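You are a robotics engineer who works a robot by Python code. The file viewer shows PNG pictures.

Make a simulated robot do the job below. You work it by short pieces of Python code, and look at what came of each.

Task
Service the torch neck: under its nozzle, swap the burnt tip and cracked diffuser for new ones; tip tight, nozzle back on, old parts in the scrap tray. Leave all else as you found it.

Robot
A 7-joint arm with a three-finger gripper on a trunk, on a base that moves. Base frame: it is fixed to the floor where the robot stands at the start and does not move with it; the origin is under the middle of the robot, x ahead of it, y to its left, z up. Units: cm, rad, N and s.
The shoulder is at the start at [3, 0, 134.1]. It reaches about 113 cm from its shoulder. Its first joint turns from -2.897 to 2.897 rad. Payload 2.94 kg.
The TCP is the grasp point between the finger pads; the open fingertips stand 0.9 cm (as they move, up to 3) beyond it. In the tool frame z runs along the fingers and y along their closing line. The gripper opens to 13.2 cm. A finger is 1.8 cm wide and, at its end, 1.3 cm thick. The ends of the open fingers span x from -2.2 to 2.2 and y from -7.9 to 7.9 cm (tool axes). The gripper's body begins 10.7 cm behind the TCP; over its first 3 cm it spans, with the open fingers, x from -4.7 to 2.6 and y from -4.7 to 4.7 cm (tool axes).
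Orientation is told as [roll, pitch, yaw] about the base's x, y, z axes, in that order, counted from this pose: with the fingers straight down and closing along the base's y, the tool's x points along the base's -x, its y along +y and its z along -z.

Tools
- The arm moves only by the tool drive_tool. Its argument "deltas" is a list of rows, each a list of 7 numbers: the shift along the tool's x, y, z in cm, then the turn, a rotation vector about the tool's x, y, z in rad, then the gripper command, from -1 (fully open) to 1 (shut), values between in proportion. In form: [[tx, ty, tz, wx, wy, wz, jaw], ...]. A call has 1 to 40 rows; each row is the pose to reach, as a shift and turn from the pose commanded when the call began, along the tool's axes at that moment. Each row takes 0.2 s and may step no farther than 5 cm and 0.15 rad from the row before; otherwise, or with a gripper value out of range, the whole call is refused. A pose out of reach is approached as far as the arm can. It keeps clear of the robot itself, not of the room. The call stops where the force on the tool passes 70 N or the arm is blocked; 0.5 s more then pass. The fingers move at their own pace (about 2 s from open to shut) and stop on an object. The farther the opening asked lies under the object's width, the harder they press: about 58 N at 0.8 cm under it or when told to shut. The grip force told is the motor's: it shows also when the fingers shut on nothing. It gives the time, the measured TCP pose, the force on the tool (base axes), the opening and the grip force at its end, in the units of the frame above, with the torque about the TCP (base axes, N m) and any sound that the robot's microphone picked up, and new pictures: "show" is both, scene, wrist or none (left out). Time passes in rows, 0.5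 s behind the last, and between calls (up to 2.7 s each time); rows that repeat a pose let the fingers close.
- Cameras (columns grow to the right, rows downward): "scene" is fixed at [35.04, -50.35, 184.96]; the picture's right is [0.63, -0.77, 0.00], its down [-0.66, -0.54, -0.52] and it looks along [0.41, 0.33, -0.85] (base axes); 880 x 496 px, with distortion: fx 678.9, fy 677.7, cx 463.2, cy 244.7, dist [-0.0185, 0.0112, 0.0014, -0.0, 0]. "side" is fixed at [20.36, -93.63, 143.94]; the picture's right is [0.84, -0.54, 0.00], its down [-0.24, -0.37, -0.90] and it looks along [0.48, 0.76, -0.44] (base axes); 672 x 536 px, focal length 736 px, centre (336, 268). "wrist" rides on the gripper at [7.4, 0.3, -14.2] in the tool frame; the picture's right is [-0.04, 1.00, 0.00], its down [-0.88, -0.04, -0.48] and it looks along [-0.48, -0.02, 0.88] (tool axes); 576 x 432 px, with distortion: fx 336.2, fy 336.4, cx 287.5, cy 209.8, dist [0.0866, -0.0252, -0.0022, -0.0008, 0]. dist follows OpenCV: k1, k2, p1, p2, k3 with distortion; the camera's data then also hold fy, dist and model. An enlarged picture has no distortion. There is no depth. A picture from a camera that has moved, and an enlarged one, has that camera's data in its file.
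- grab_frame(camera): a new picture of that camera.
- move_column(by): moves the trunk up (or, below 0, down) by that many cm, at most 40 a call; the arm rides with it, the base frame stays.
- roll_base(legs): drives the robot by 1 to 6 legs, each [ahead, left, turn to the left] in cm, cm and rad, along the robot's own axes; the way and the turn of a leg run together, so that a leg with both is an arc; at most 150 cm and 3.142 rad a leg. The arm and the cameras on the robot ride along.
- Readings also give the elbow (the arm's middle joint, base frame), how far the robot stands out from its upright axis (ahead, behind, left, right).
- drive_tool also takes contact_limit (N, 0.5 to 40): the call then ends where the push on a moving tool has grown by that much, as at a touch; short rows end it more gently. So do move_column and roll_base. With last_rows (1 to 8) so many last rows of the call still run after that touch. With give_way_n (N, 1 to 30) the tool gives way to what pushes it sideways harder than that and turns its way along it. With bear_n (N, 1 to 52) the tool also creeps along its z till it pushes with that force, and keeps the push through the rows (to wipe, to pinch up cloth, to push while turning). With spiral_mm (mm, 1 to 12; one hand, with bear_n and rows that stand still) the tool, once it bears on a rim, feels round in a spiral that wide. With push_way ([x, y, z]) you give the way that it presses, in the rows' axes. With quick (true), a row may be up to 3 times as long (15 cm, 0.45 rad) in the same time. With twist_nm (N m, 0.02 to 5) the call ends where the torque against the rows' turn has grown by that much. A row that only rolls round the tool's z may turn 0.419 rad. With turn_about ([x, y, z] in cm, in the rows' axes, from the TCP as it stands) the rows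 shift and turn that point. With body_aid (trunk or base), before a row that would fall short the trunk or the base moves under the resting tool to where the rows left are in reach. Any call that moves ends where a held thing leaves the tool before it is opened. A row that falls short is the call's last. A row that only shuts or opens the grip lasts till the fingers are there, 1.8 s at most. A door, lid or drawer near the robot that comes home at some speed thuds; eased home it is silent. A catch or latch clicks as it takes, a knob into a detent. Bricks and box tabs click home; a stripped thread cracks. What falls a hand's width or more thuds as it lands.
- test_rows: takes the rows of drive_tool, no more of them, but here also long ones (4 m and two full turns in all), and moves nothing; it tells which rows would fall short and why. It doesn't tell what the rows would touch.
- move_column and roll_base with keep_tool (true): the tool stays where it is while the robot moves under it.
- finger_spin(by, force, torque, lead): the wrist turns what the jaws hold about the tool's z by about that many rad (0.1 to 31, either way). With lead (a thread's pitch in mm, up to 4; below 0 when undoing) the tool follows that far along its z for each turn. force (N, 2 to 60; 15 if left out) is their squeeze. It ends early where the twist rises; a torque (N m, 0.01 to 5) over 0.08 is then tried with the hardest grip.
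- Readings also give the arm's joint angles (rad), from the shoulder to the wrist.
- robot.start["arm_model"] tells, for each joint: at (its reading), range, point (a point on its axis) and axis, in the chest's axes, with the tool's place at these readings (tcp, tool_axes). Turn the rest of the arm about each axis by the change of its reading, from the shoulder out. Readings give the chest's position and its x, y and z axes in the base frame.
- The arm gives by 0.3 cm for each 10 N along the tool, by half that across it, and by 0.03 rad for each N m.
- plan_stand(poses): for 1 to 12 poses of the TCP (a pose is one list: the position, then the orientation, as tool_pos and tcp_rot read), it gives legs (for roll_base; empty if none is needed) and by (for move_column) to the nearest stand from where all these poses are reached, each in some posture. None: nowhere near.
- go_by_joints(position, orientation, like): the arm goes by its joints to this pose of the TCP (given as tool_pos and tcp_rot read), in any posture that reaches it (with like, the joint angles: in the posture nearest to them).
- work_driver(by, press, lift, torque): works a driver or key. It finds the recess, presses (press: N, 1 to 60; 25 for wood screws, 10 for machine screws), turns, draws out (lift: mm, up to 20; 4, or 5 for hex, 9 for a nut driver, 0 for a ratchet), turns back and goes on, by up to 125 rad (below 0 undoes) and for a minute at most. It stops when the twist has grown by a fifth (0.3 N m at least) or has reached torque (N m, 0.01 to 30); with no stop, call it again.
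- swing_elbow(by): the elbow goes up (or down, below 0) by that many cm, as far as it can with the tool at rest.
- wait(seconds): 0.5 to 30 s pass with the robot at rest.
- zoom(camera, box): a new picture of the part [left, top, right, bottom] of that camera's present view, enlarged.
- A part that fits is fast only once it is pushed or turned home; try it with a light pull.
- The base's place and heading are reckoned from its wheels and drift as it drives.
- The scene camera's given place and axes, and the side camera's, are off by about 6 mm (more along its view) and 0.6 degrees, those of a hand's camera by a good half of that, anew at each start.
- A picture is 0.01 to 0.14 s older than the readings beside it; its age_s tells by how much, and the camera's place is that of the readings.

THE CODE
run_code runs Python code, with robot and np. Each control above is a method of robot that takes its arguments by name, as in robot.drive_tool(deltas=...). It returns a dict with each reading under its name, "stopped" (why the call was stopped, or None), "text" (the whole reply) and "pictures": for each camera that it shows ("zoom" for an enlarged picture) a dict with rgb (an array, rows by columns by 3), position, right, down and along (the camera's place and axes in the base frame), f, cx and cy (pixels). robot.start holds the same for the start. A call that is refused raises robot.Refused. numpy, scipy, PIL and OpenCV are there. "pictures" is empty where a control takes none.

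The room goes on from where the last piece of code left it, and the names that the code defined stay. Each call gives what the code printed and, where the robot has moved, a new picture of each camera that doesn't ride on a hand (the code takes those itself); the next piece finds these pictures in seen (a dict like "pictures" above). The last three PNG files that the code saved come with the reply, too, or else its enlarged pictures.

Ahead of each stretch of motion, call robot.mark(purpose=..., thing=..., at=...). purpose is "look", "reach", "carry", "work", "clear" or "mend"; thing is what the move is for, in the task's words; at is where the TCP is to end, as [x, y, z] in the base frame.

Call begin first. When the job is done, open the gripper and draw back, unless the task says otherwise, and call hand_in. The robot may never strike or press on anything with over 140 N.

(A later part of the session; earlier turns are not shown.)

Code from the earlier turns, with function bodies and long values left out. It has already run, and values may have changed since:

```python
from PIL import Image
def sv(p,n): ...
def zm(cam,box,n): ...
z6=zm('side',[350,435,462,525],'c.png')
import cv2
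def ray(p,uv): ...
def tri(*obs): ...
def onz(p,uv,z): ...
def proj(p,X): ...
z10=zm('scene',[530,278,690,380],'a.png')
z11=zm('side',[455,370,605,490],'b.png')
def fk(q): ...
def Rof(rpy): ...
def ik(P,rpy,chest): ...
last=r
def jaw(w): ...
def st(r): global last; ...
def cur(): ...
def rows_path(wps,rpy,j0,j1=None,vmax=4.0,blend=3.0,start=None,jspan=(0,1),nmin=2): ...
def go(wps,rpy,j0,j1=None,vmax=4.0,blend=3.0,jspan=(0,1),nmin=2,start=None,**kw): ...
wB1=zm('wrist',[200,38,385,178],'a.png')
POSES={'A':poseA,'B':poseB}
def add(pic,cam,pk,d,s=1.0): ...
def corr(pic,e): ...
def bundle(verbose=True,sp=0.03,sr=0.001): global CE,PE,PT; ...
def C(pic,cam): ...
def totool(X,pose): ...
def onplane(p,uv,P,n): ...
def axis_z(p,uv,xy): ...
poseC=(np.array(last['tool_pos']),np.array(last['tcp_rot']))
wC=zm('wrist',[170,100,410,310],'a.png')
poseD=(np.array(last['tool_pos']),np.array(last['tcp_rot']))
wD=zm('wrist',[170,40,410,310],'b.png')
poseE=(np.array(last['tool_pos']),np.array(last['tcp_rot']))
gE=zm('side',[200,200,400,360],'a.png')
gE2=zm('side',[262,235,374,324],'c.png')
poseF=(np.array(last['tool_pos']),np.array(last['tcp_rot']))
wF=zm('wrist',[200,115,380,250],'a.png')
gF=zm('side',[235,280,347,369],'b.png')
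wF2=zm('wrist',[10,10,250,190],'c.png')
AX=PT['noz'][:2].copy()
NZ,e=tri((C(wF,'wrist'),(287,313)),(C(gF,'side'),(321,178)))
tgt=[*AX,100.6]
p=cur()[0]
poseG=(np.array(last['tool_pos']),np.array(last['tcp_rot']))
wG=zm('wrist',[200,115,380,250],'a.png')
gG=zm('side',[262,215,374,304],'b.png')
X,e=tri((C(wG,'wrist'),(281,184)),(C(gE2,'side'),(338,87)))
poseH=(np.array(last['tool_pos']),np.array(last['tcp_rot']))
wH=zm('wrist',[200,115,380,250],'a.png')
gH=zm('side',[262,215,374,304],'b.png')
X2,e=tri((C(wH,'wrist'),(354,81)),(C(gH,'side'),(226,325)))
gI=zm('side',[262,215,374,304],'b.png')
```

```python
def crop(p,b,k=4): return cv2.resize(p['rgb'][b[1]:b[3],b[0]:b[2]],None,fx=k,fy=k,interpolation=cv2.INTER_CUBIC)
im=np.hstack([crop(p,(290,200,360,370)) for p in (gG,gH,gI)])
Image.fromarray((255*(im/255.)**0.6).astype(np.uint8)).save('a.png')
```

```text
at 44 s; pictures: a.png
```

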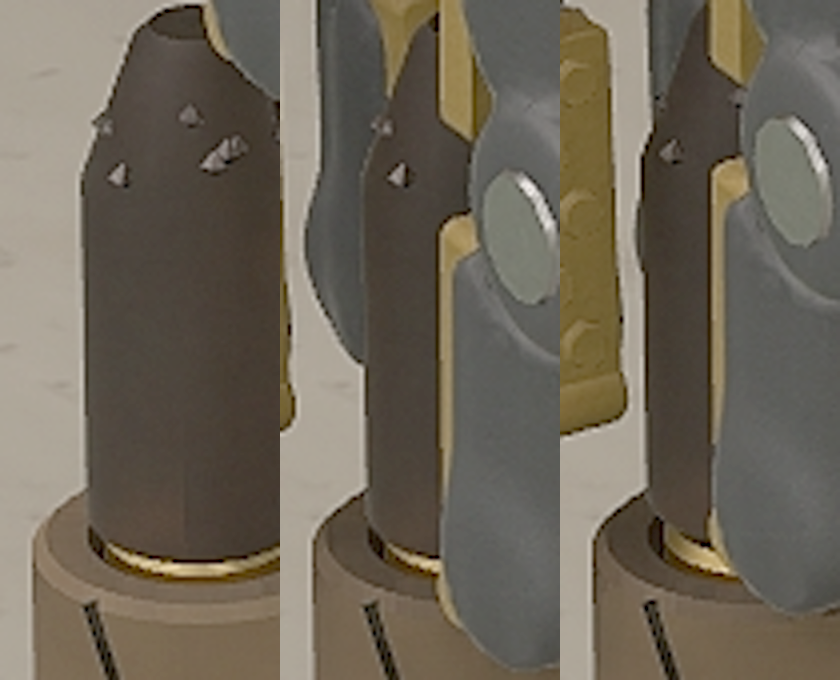

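```python
st(robot.finger_spin(by=-31,force=20,lead=-1.25))
poseJ=(np.array(last['tool_pos']),np.array(last['tcp_rot']))
wJ=zm('wrist',[200,115,380,250],'a.png')
gJ=zm('side',[262,215,374,304],'b.png')
```

```text
t 106.7 pos [68.48, -14.56, 101.05] rot [-0.001, 0.002, 2.634] F [0.5, 0.2, 1.0] M [0.01, 0.0, 0.01] w 1.76 gf 0.1 stop None
   | mean force: [-0.21, 0.39, 0.64]
   | joint angles: [-0.005, 0.33, 0.721, 1.604, -0.002, 0.48, -2.625]
   | trunk travel left (down, up): [-40.5, 13.5]
   | fingers rolled: -24.609
   | strokes: 9
at 107 s; pictures: scene, side, a.png, b.png
```

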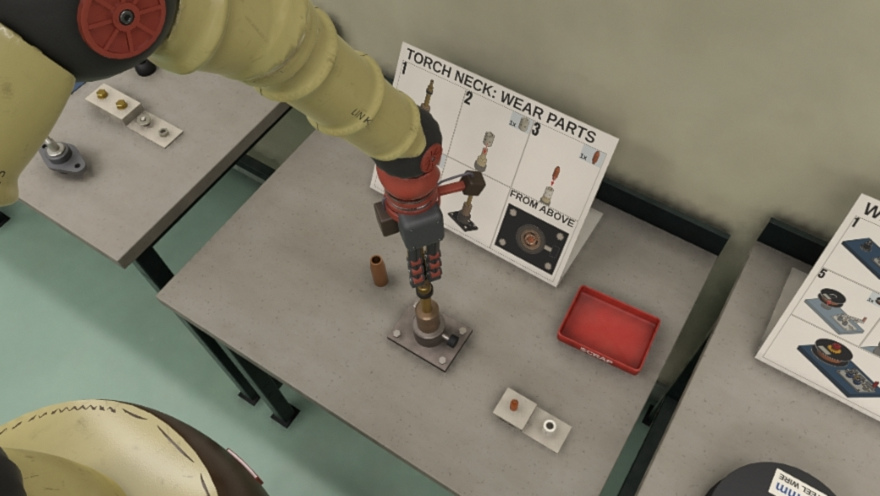

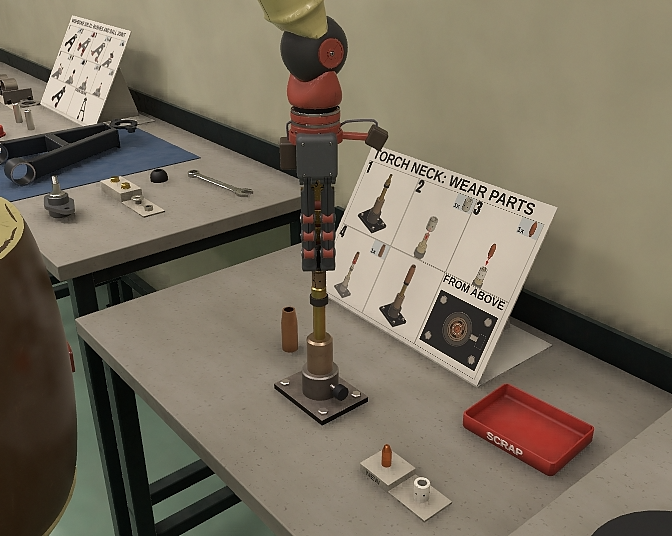

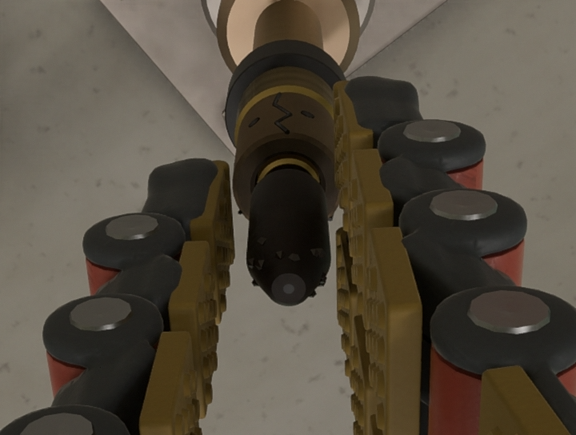

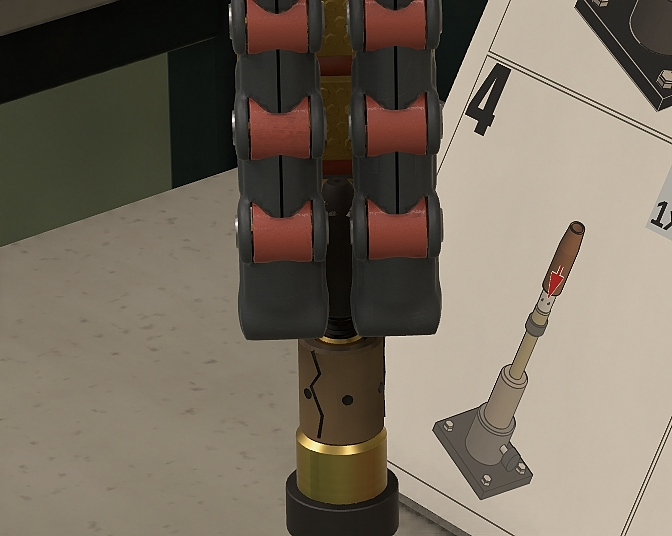

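```python
print(last['text'])
st(robot.finger_spin(by=-20,force=20,lead=-1.25))
poseK=(np.array(last['tool_pos']),np.array(last['tcp_rot']))
wK=zm('wrist',[200,115,380,250],'a.png')
gK=zm('side',[262,215,374,304],'b.png')
```

```text
time: 106.7
tool_pos: [68.48, -14.56, 101.05]
tcp_rot: [-0.001, 0.002, 2.634]
contact_force: [0.5, 0.2, 1.0]
mean force: [-0.21, 0.39, 0.64]
moment: [0.01, 0.0, 0.01]
gripper_width: 1.76
gripper_force: 0.1
joint angles: [-0.005, 0.33, 0.721, 1.604, -0.002, 0.48, -2.625]
elbow: [44.68, -14.91, 162.84]
trunk travel left (down, up): [-40.5, 13.5]
robot x, y, heading: [13.19, -14.97, -0.001]
stands out: [64.1, 29.5, 27.1, 27.0]
chest position: [13.62, -14.85, 134.08]
chest axes: [[1.0, 0.0013, -0.0048], [-0.0013, 1.0, -0.0009], [0.0048, 0.0009, 1.0]]
fingers rolled: -24.609
strokes: 9
t 118.8 pos [68.38, -14.65, 101.73] rot [-0.001, 0.004, 2.636] F [0.1, 0.1, 0.1] M [0.0, 0.0, -0.01] w 1.14 gf 58.5 stop it has come off its thread and is still held
   | joint angles: [-0.005, 0.319, 0.716, 1.611, -0.005, 0.489, -2.625]
   | trunk travel left (down, up): [-40.5, 13.5]
   | fingers rolled: -3.142
   | strokes: 2
   | stopped: it has come off its thread and is still held
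at 119 s; pictures: scene, side, a.png, b.png
```

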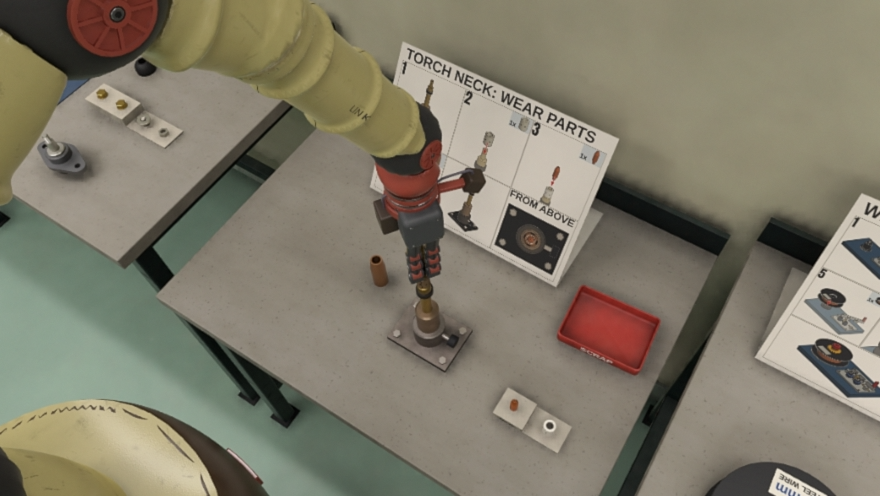

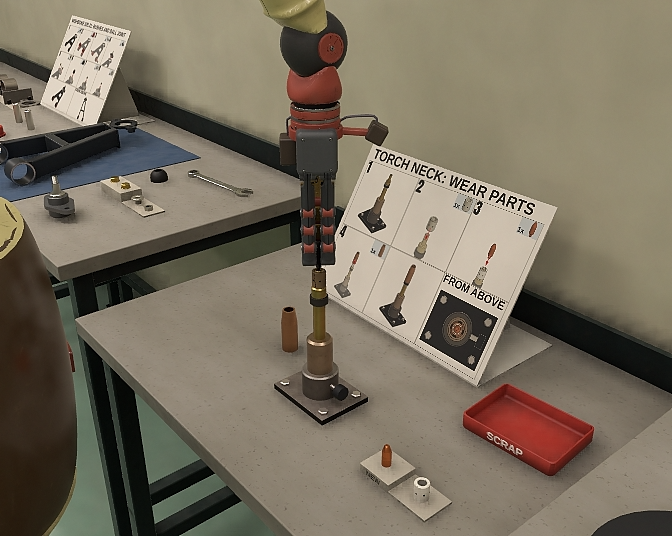

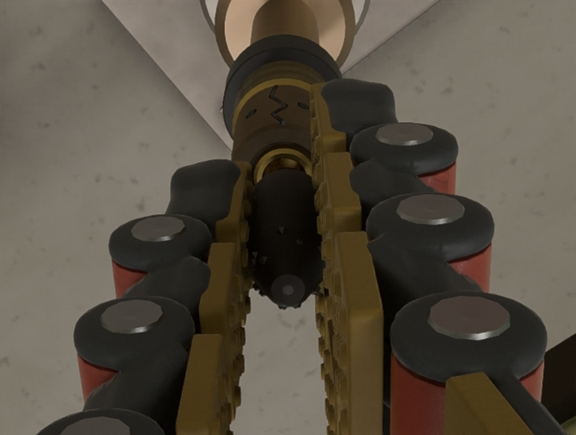

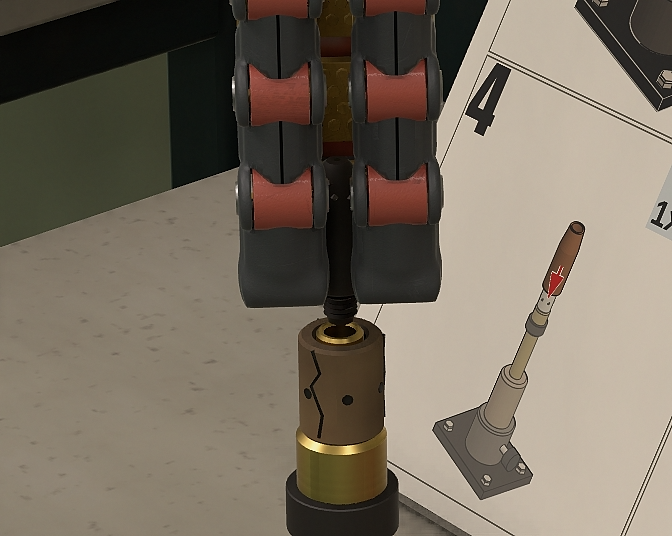

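```python
cs=[tri((C(z10,'scene'),a),(C(z11,'side'),b))[0] for a,b in [((187,268),(41,190)),((306,37),(230,62)),((683,203),(621,256)),((577,451),(435,416))]]
print(np.array(cs),np.mean(cs,0))
print('post top',axis_z(C(gK,'side'),(340,332),AX),'stub end',axis_z(C(gK,'side'),(341,319),AX),'top',axis_z(C(gK,'side'),(339,162),AX))
p=cur()[0]
rows=rows_path([[p[0],p[1],105.5],[88,-40.5,96],[88,-40.5,81.3]],[0,0,0.9],1,blend=4)
t=robot.test_rows(deltas=rows)['text'];print(t,len(rows))
if t.startswith('every'):
    robot.mark(purpose='carry',thing='burnt tip',at=[88,-40.5,80.2])
    st(robot.drive_tool(deltas=rows))
    st(robot.drive_tool(deltas=[[0,0,float(d),0,0,0,1] for d in np.arange(0.2,1.5,0.2)],contact_limit=3))
    zm('side',[455,370,605,490],'a.png');zm('wrist',[120,60,460,315],'b.png')
```

```text
[[ 81.73  -32.323  78.52 ]
 [ 92.002 -30.325  78.404]
 [ 94.873 -44.474  78.544]
 [ 84.557 -46.473  78.466]] [ 88.29  -38.399  78.483]
post top (np.float64(97.36), 0.035) stub end (np.float64(97.7), 0.061) top (np.float64(101.75), 0.05)
every row is in reach 17
t 123.4 pos [88.07, -40.44, 81.36] rot [-0.003, 0.002, 0.903] F [0.2, -0.1, -1.3] M [-0.05, 0.04, 0.0] w 1.14 gf 57.8 stop None
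   | joint angles: [0.34, 1.278, 0.368, 0.705, -0.003, 0.784, -1.239]
   | joints allow a turn about the tool's z of: [4.189, -1.745]
   | trunk travel left (down, up): [-40.5, 13.5]
t 125.5 pos [88.21, -40.43, 80.25] rot [-0.001, 0.001, 0.903] F [0.1, 0.3, 0.6] M [0.01, -0.02, 0.01] w 1.14 gf 58.3 stop stopped in row 7: the force on the tool changed by as much as was asked; the commanded pose now lies on the row's line, as far along as the tool got
   | joint angles: [0.342, 1.307, 0.358, 0.684, -0.002, 0.784, -1.241]
   | joints allow a turn about the tool's z of: [4.189, -1.745]
   | trunk travel left (down, up): [-40.5, 13.5]
   | stopped in row 7: the force on the tool changed by as much as was asked; the commanded pose now lies on the row's line, as far along as the tool got
at 126 s; pictures: scene, side, a.png, b.png
```

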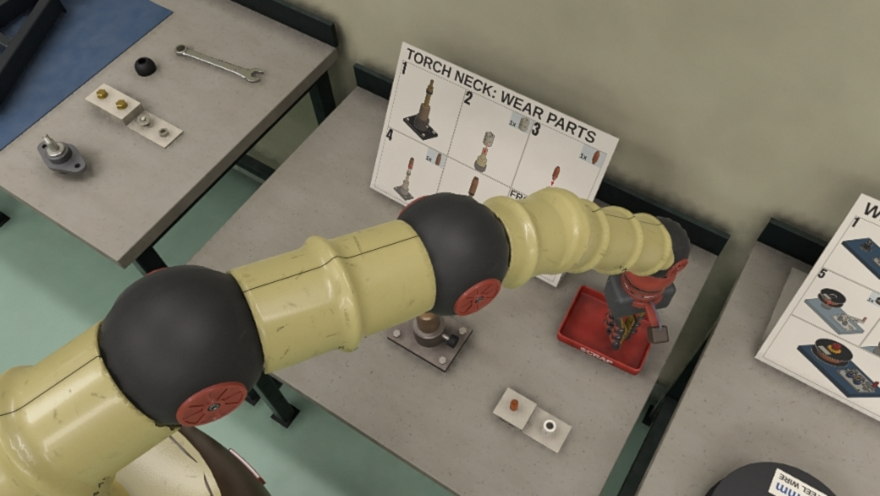

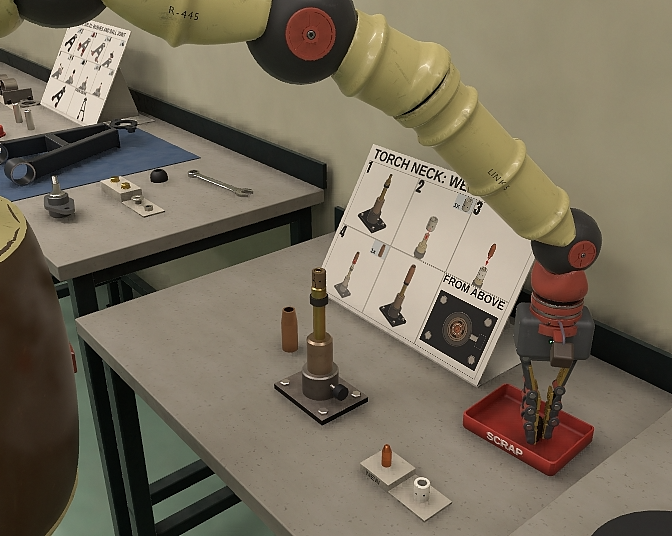

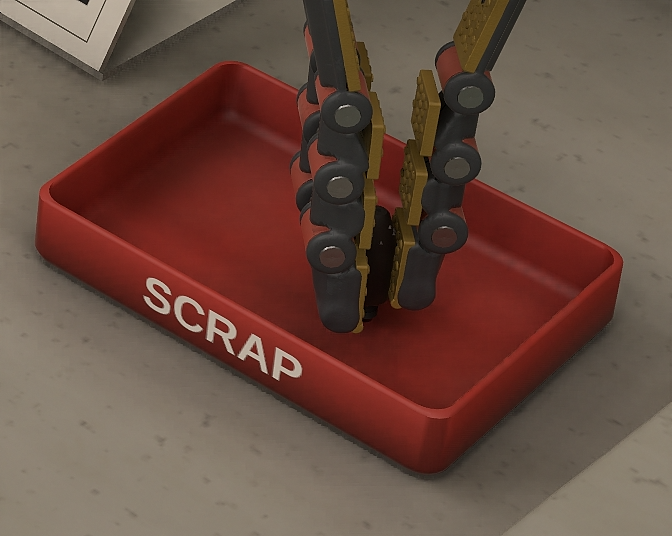

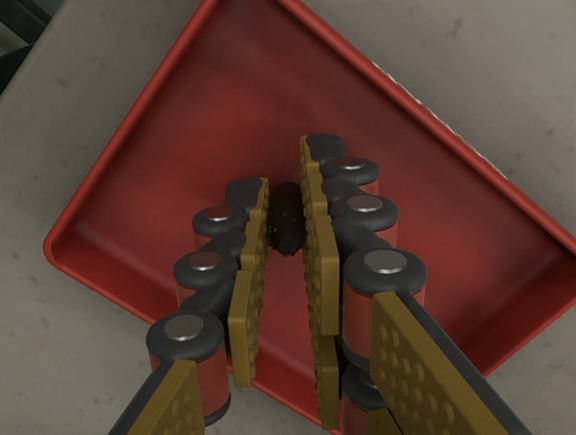

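```python
gL=zm('side',[262,235,374,324],'c.png')
robot.mark(purpose='clear',thing='burnt tip',at=[88.2,-40.4,80.25])
st(robot.drive_tool(deltas=[[0,0,0,0,0,0,jaw(3.4)]]))
AX=np.array([68.38,-14.60])
robot.mark(purpose='reach',thing='cracked diffuser',at=[68.38,-14.6,98.3])
p=cur()[0]
go([[p[0],p[1],92],[*AX,108],[*AX,102.0]],[0,0,0],jaw(3.4),blend=5)
poseM=(np.array(last['tool_pos']),np.array(last['tcp_rot']))
wM=zm('wrist',[200,115,380,250],'a.png')
zm('side',[455,370,605,490],'b.png');
```

```text
t 126.5 pos [88.03, -40.38, 80.22] rot [-0.001, 0.001, 0.903] F [-0.6, 0.8, 0.1] M [0.0, -0.03, -0.03] w 3.36 gf 0.0 stop None
   | mean force: [-0.12, 0.43, 0.51]
   | joint angles: [0.34, 1.307, 0.358, 0.684, -0.002, 0.785, -1.241]
   | joints allow a turn about the tool's z of: [4.189, -1.745]
   | trunk travel left (down, up): [-40.5, 13.5]
t 131.2 pos [68.33, -14.59, 101.81] rot [0.0, -0.001, -0.004] F [0.3, 0.3, 0.4] M [0.0, 0.01, 0.02] w 3.36 gf 0.0 stop None
   | joint angles: [-0.003, 0.318, 0.716, 1.609, 0.002, 0.496, 0.009]
   | joints allow a turn about the tool's z of: [2.967, -2.967]
   | trunk travel left (down, up): [-40.5, 13.5]
at 131 s; pictures: scene, side, c.png, a.png, b.png
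```

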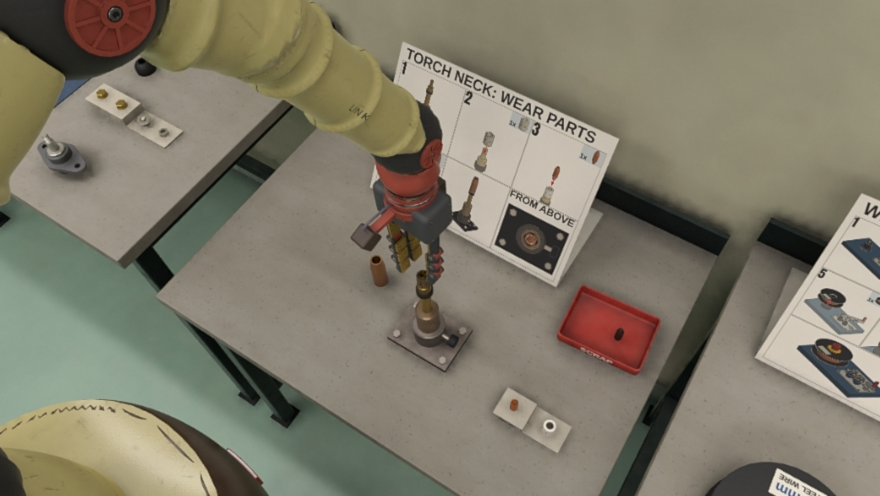

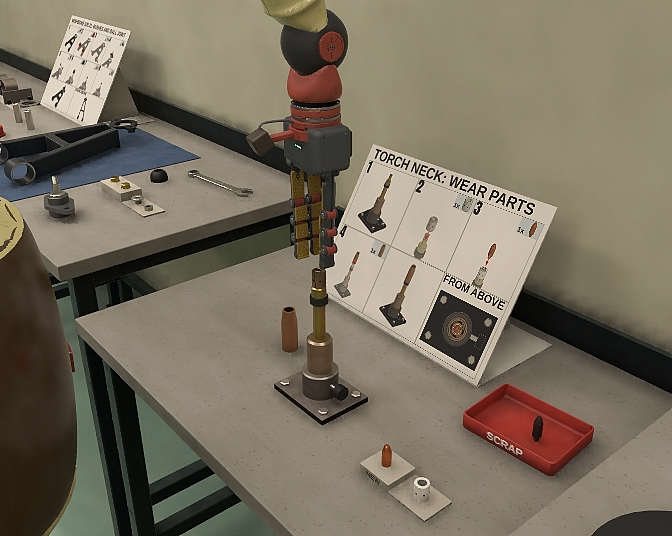

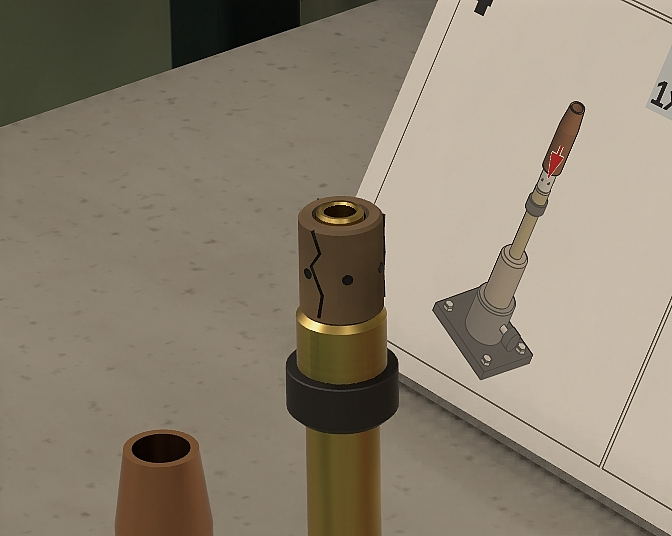

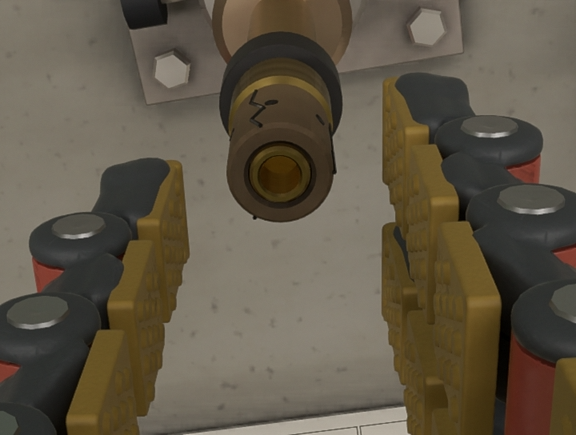

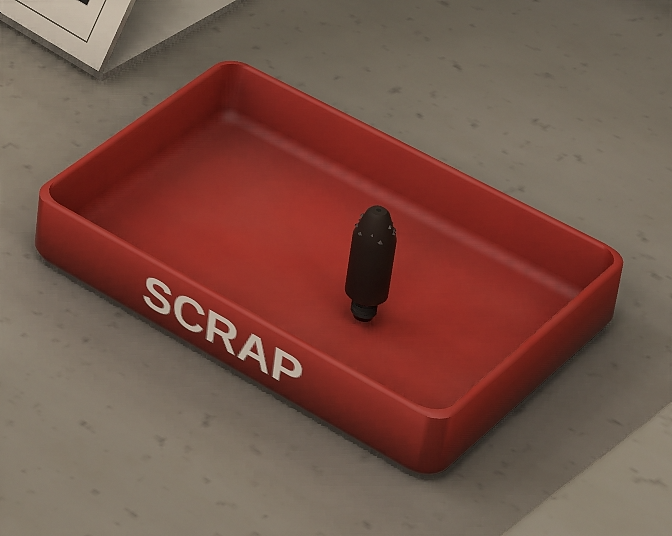

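```python
POST,e=tri((C(wM,'wrist'),(281,173)),(C(gL,'side'),(340,211)));print(POST,e,totool(POST,poseM))
go([[68.36,-14.63,98.35]],[0,0,0],jaw(3.4),vmax=1.5)
J=jaw(1.55)
st(robot.drive_tool(deltas=[[0,0,0,0,0,0,J]]))
poseN=(np.array(last['tool_pos']),np.array(last['tcp_rot']))
wN=zm('wrist',[200,115,380,250],'a.png')
robot.mark(purpose='work',thing='cracked diffuser',at=[68.36,-14.63,102.2])
st(robot.drive_tool(deltas=[[0,0,-d,0,0,0,J] for d in (0.3,0.8,1.5,2.3,3.1,3.8)],contact_limit=15))
poseO=(np.array(last['tool_pos']),np.array(last['tcp_rot']))
wO=zm('wrist',[200,115,380,250],'b.png')
gO=zm('side',[262,215,374,304],'c.png')
```

```text
[ 68.4   -14.554  97.335] [0.0, 0.0] [-0.066  0.036  4.475]
t 132.4 pos [68.5, -14.7, 98.36] rot [-0.002, 0.001, -0.002] F [-0.9, -0.8, 0.2] M [-0.02, -0.01, 0.03] w 3.36 gf 0.1 stop None
   | joint angles: [-0.003, 0.379, 0.738, 1.574, 0.0, 0.447, 0.007]
   | joints allow a turn about the tool's z of: [2.967, -2.967]
   | trunk travel left (down, up): [-40.5, 13.5]
t 134.0 pos [68.44, -14.61, 98.56] rot [-0.001, 0.001, -0.002] F [0.8, -0.9, 1.1] M [0.0, -0.03, -0.01] w 1.94 gf 21.7 stop None
   | mean force: [-0.31, -0.16, 0.11]
   | joint angles: [-0.003, 0.379, 0.737, 1.574, -0.003, 0.449, 0.01]
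   | joints allow a turn about the tool's z of: [2.967, -2.967]
   | trunk travel left (down, up): [-40.5, 13.5]
t 136.0 pos [68.66, -14.81, 102.23] rot [-0.001, 0.001, -0.002] F [0.5, 0.5, -0.2] M [-0.01, 0.01, 0.03] w 1.94 gf 22.0 stop None
   | joint angles: [-0.003, 0.316, 0.709, 1.606, -0.003, 0.51, 0.01]
   | joints allow a turn about the tool's z of: [2.967, -2.967]
   | trunk travel left (down, up): [-40.5, 13.5]
at 136 s; pictures: scene, side, a.png, b.png, c.png
```

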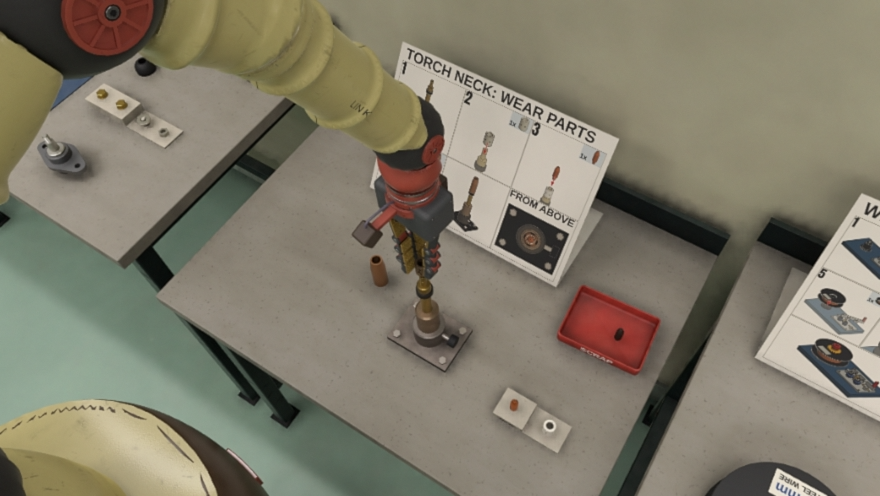

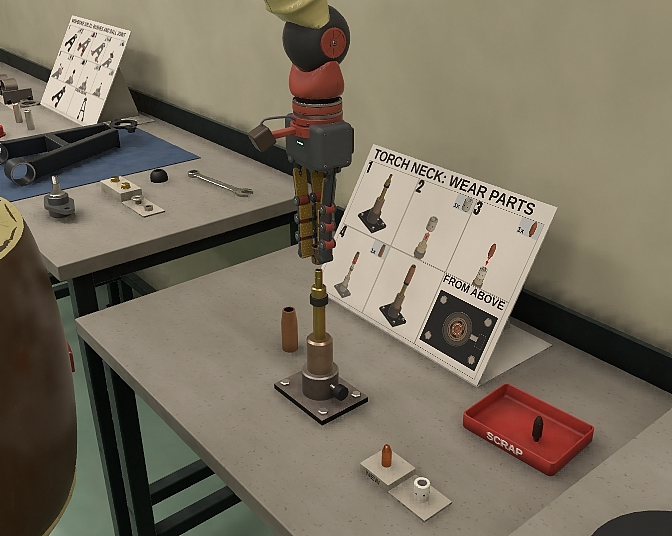

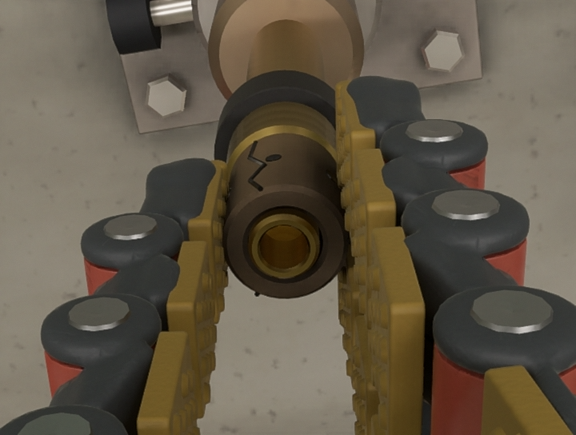

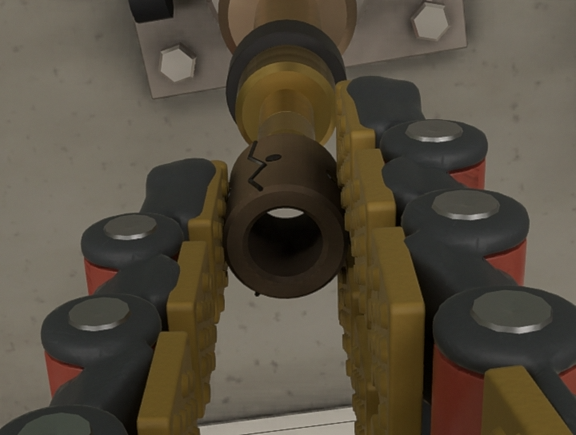

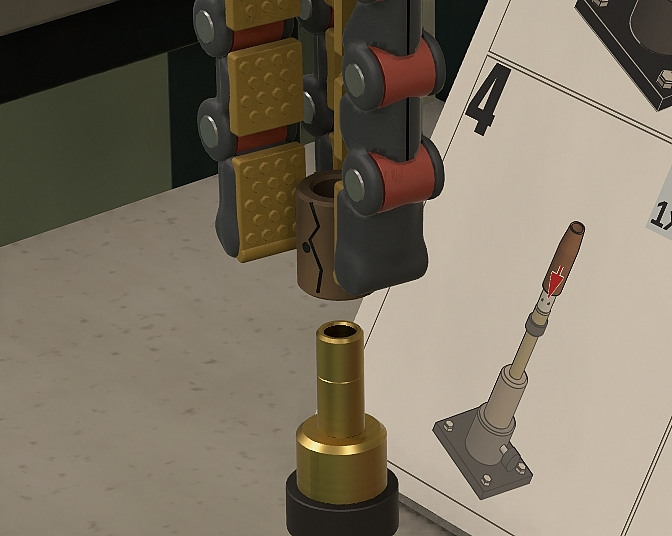

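```python
robot.mark(purpose='carry',thing='cracked diffuser',at=[86.5,-36.2,79.9])
p=cur()[0]
go([[p[0]+1,p[1]-1,104],[86.5,-36.2,95],[86.5,-36.2,80.9]],[0,0,0],J,blend=5)
st(robot.drive_tool(deltas=[[0,0,float(d),0,0,0,J] for d in np.arange(0.2,1.3,0.2)],contact_limit=3))
zm('side',[455,370,605,490],'a.png');zm('wrist',[120,60,460,315],'b.png')
gP=zm('side',[262,235,374,324],'c.png')
```

```text
t 139.4 pos [86.54, -36.02, 80.75] rot [0.001, -0.001, 0.008] F [0.0, 0.1, 0.6] M [0.01, -0.02, 0.01] w 1.94 gf 21.7 stop None
   | joint angles: [0.293, 1.19, 0.44, 0.803, 0.005, 0.702, -0.304]
   | joints allow a turn about the tool's z of: [3.142, -2.618]
   | trunk travel left (down, up): [-40.5, 13.5]
t 141.2 pos [86.51, -36.18, 80.02] rot [0.001, -0.001, 0.008] F [0.1, 0.0, 0.9] M [-0.02, 0.03, 0.0] w 1.94 gf 21.4 stop stopped in row 6: the force on the tool changed by as much as was asked; the commanded pose now lies on the row's line, as far along as the tool got
   | joint angles: [0.295, 1.216, 0.433, 0.784, 0.005, 0.702, -0.305]
   | joints allow a turn about the tool's z of: [3.316, -2.618]
   | trunk travel left (down, up): [-40.5, 13.5]
   | stopped in row 6: the force on the tool changed by as much as was asked; the commanded pose now lies on the row's line, as far along as the tool got
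at 141 s; pictures: scene, side, a.png, b.png, c.png
```

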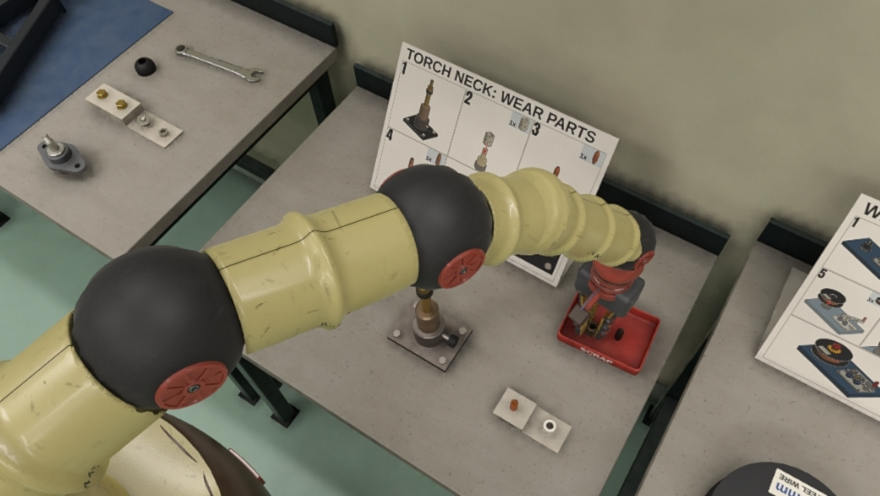

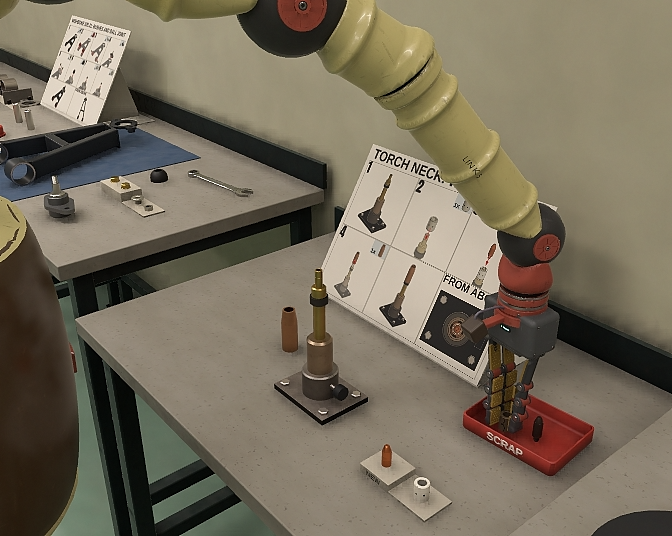

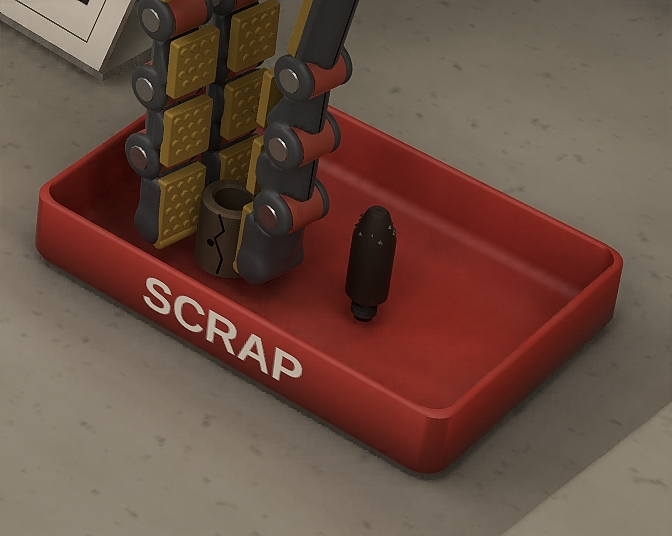

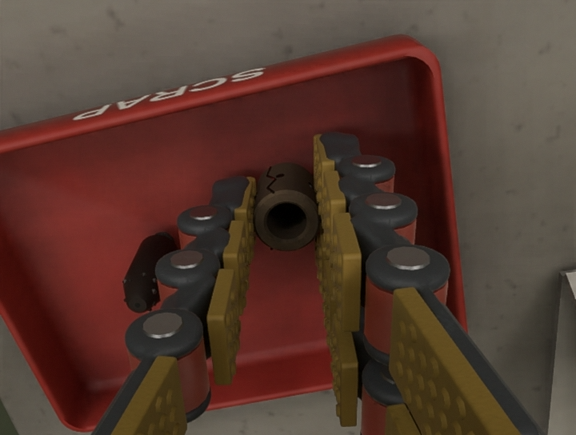

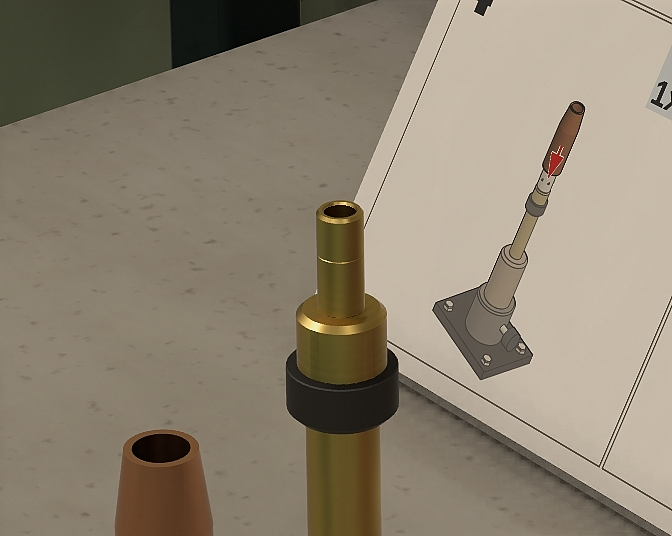

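```python
robot.mark(purpose='clear',thing='cracked diffuser',at=[86.5,-36.2,80])
st(robot.drive_tool(deltas=[[0,0,0,0,0,0,jaw(3.3)]]))
DP=PT['dif']
robot.mark(purpose='reach',thing='new diffuser',at=[float(DP[0]),float(DP[1]),79.95])
p=cur()[0]
go([[p[0],p[1],87],[*DP[:2],87],[*DP[:2],83.0]],[0,0,0],jaw(3.3),blend=3.5,vmax=3.5)
poseQ=(np.array(last['tool_pos']),np.array(last['tcp_rot']))
wQ=zm('wrist',[200,100,440,280],'a.png')
gQ=zm('side',[350,420,462,510],'b.png')
```

```text
t 142.8 pos [86.4, -35.9, 80.01] rot [0.002, 0.001, 0.008] F [-0.3, 0.4, 0.5] M [0.05, -0.02, -0.02] w 3.3 gf 0.0 stop None
   | mean force: [-0.09, 0.03, 0.15]
   | joint angles: [0.291, 1.215, 0.433, 0.785, 0.005, 0.703, -0.302]
   | joints allow a turn about the tool's z of: [3.142, -2.618]
   | trunk travel left (down, up): [-40.5, 13.5]
t 145.5 pos [67.77, -40.52, 82.99] rot [0.001, -0.004, -0.001] F [0.4, -0.3, -0.2] M [0.02, -0.03, 0.02] w 3.3 gf 0.1 stop None
   | joint angles: [0.463, 0.784, 0.724, 1.264, 0.012, 0.363, -0.471]
   | joints allow a turn about the tool's z of: [3.316, -2.443]
   | trunk travel left (down, up): [-40.5, 13.5]
at 145 s; pictures: scene, side, a.png, b.png
```

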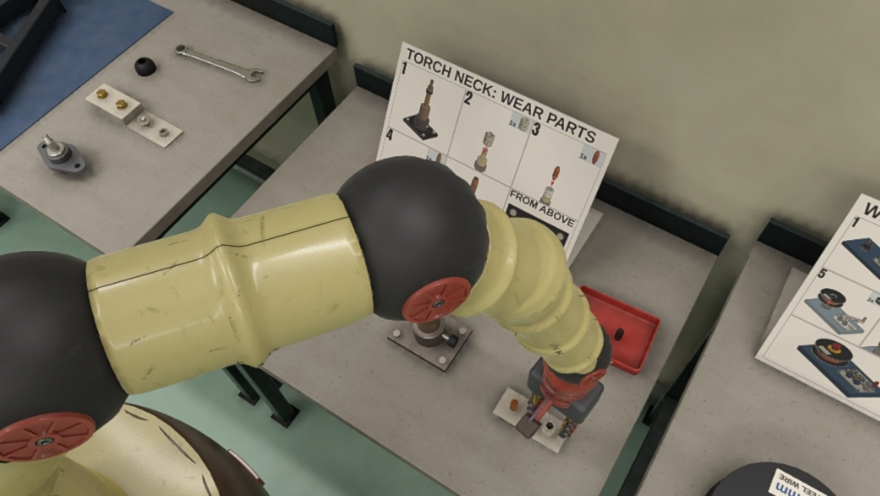

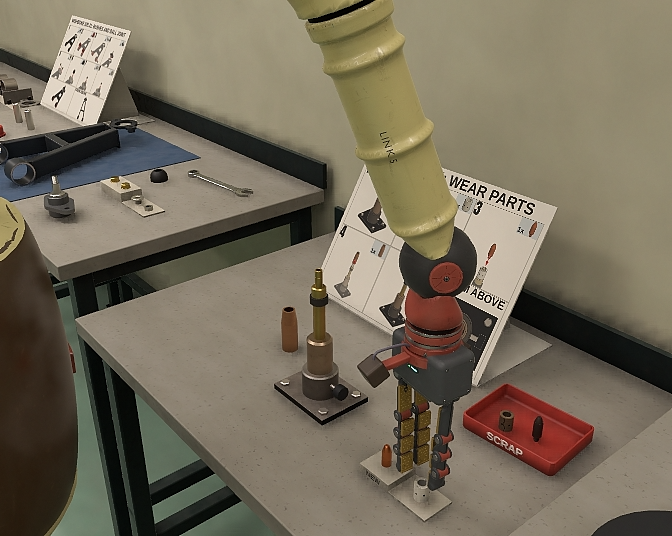

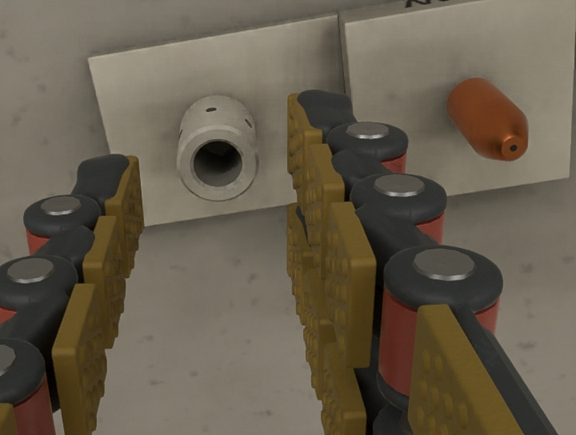

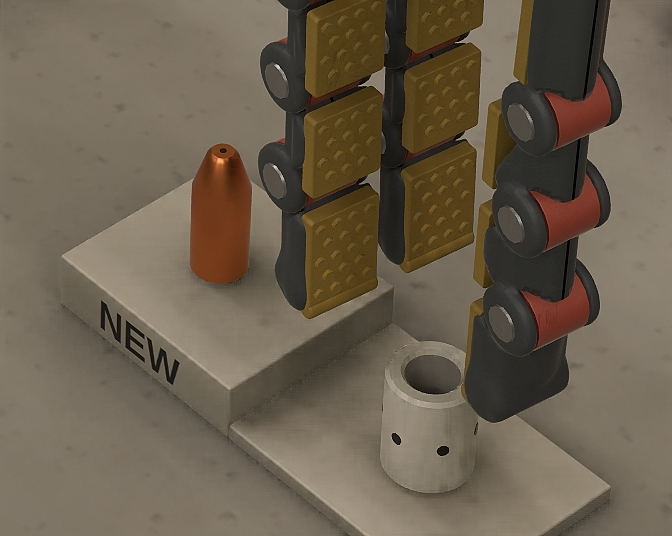

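```python
X,e=tri((C(wQ,'wrist'),(217,163.5)),(C(z6,'side'),(432.5,285)));print(X,e,totool(X,poseQ))
TP,e=tri((C(wQ,'wrist'),(513.5,147.7)),(C(z6,'side'),(223,61)));print('tip',TP,e)
go([[X[0],X[1]-0.04,80.05]],[0,0,0],jaw(3.3),jaw(2.85),vmax=1.3,jspan=(0,0.4))
J=jaw(1.5)
st(robot.drive_tool(deltas=[[0,0,0,0,0,0,J]]))
poseR=(np.array(last['tool_pos']),np.array(last['tcp_rot']))
wR=zm('wrist',[200,115,380,250],'a.png')
gR=zm('side',[350,420,462,510],'b.png')
```

```text
[ 67.793 -40.412  78.582] [0.04, 0.04] [-0.005  0.104  4.409]
tip [ 66.979 -33.869  80.292] [0.05, 0.05]
t 146.6 pos [67.74, -40.44, 80.11] rot [-0.002, 0.009, 0.0] F [-0.9, -0.4, 0.6] M [0.03, 0.06, 0.02] w 2.83 gf 0.1 stop None
   | joint angles: [0.457, 0.852, 0.723, 1.216, -0.01, 0.353, -0.447]
   | joints allow a turn about the tool's z of: [3.316, -2.443]
   | trunk travel left (down, up): [-40.5, 13.5]
t 148.0 pos [67.75, -40.43, 80.11] rot [-0.002, 0.007, 0.0] F [-0.7, 0.4, 0.1] M [0.03, 0.03, -0.01] w 1.87 gf 16.7 stop None
   | mean force: [-0.03, 0.06, -0.02]
   | joint angles: [0.457, 0.852, 0.723, 1.216, -0.012, 0.351, -0.442]
   | joints allow a turn about the tool's z of: [3.316, -2.443]
   | trunk travel left (down, up): [-40.5, 13.5]
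at 148 s; pictures: scene, side, a.png, b.png
```

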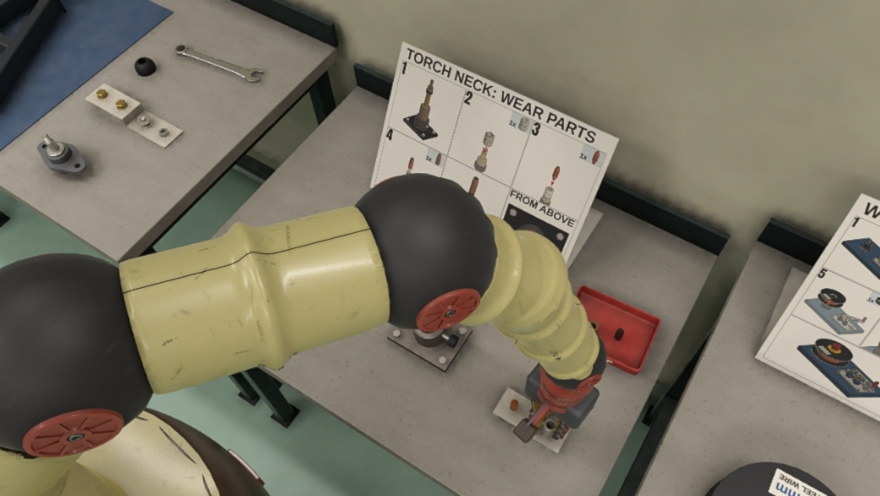

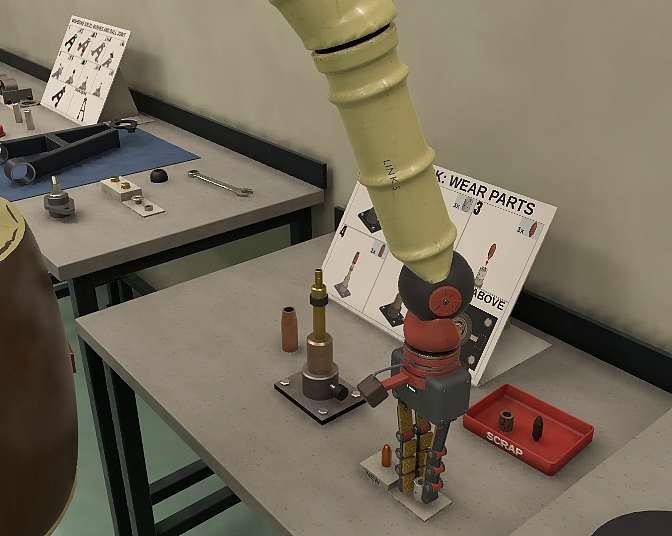

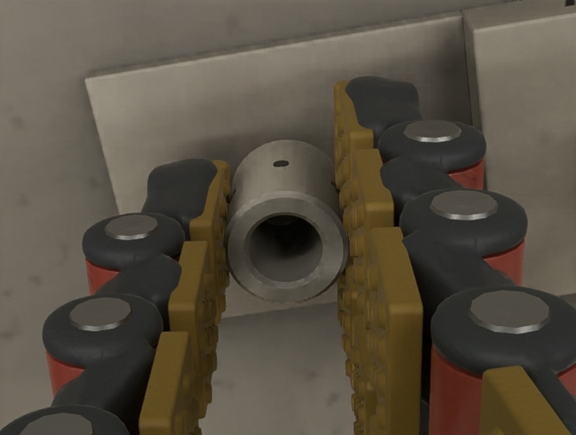

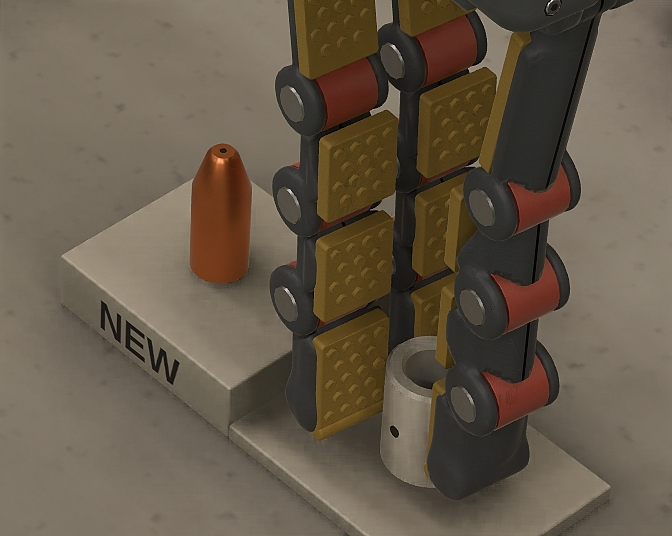

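```python
robot.mark(purpose='carry',thing='new diffuser',at=[68.4,-14.6,101.9])
p=cur()[0]
go([[p[0],p[1],97],[68.4,-19,104.5],[68.4,-14.6,104.5],[68.4,-14.6,101.9]],[0,0,0],J,blend=8)
poseS=(np.array(last['tool_pos']),np.array(last['tcp_rot']))
wS=zm('wrist',[200,115,380,250],'a.png')
gS=zm('side',[262,215,374,304],'b.png')
sS=zm('scene',[350,235,497,318],'c.png')
```

```text
t 152.2 pos [68.37, -14.7, 101.81] rot [0.0, -0.001, -0.002] F [-0.4, 0.0, 0.7] M [-0.02, 0.02, 0.02] w 1.87 gf 16.7 stop None
   | joint angles: [-0.003, 0.321, 0.712, 1.609, -0.002, 0.492, 0.009]
   | joints allow a turn about the tool's z of: [2.967, -2.967]
   | trunk travel left (down, up): [-40.5, 13.5]
at 152 s; pictures: scene, side, a.png, b.png, c.png
```

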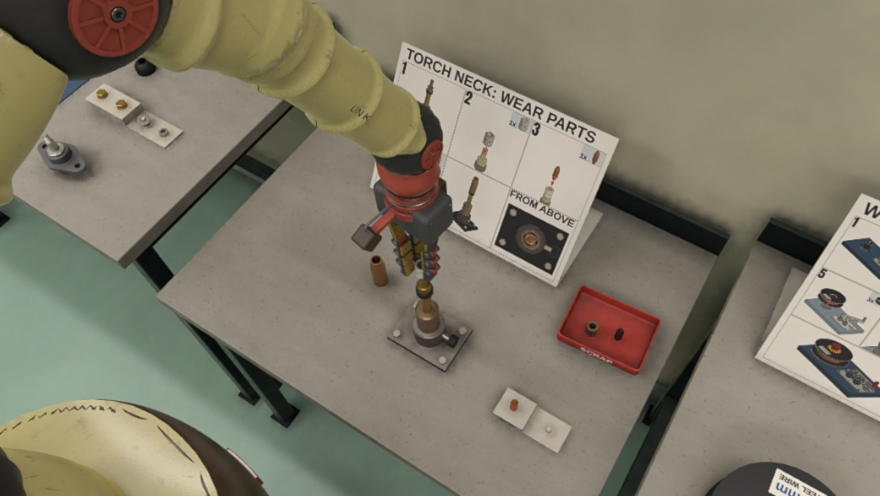

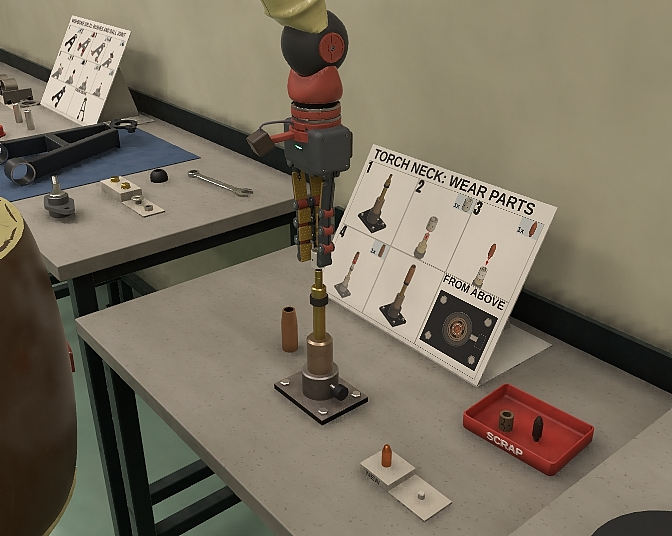

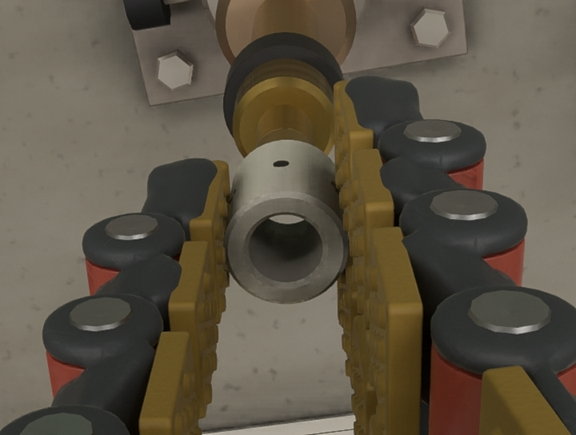

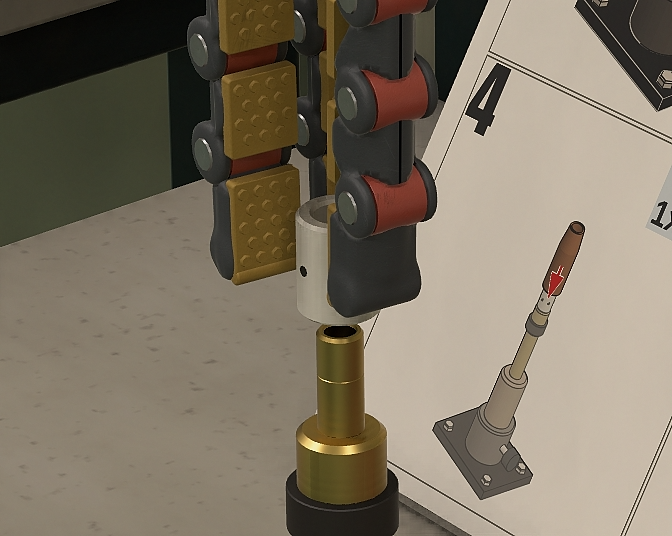

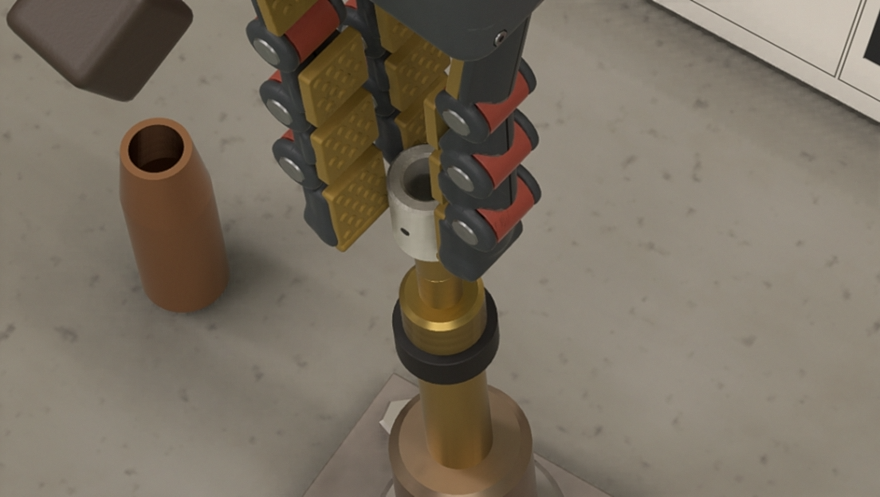

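```python
robot.mark(purpose='carry',thing='new diffuser',at=[68.38,-14.66,98.6])
rows=[[0,0.03,float(d),0,0,0,J] for d in np.arange(0.25,3.6,0.25)]
st(robot.drive_tool(deltas=rows,contact_limit=4))
poseT=(np.array(last['tool_pos']),np.array(last['tcp_rot']))
wT=zm('wrist',[200,115,380,250],'a.png')
gT=zm('side',[262,215,374,304],'b.png')
```

```text
t 153.6 pos [68.48, -14.51, 101.1] rot [0.0, 0.001, -0.002] F [0.1, 0.7, 0.1] M [0.0, -0.01, 0.01] w 1.87 gf 16.8 stop stopped in row 4: the force on the tool changed by as much as was asked; the commanded pose now lies on the row's line, as far along as the tool got
   | joint angles: [-0.003, 0.333, 0.717, 1.602, -0.002, 0.483, 0.009]
   | joints allow a turn about the tool's z of: [2.967, -2.967]
   | trunk travel left (down, up): [-40.5, 13.5]
   | stopped in row 4: the force on the tool changed by as much as was asked; the commanded pose now lies on the row's line, as far along as the tool got
at 154 s; pictures: scene, side, a.png, b.png
```

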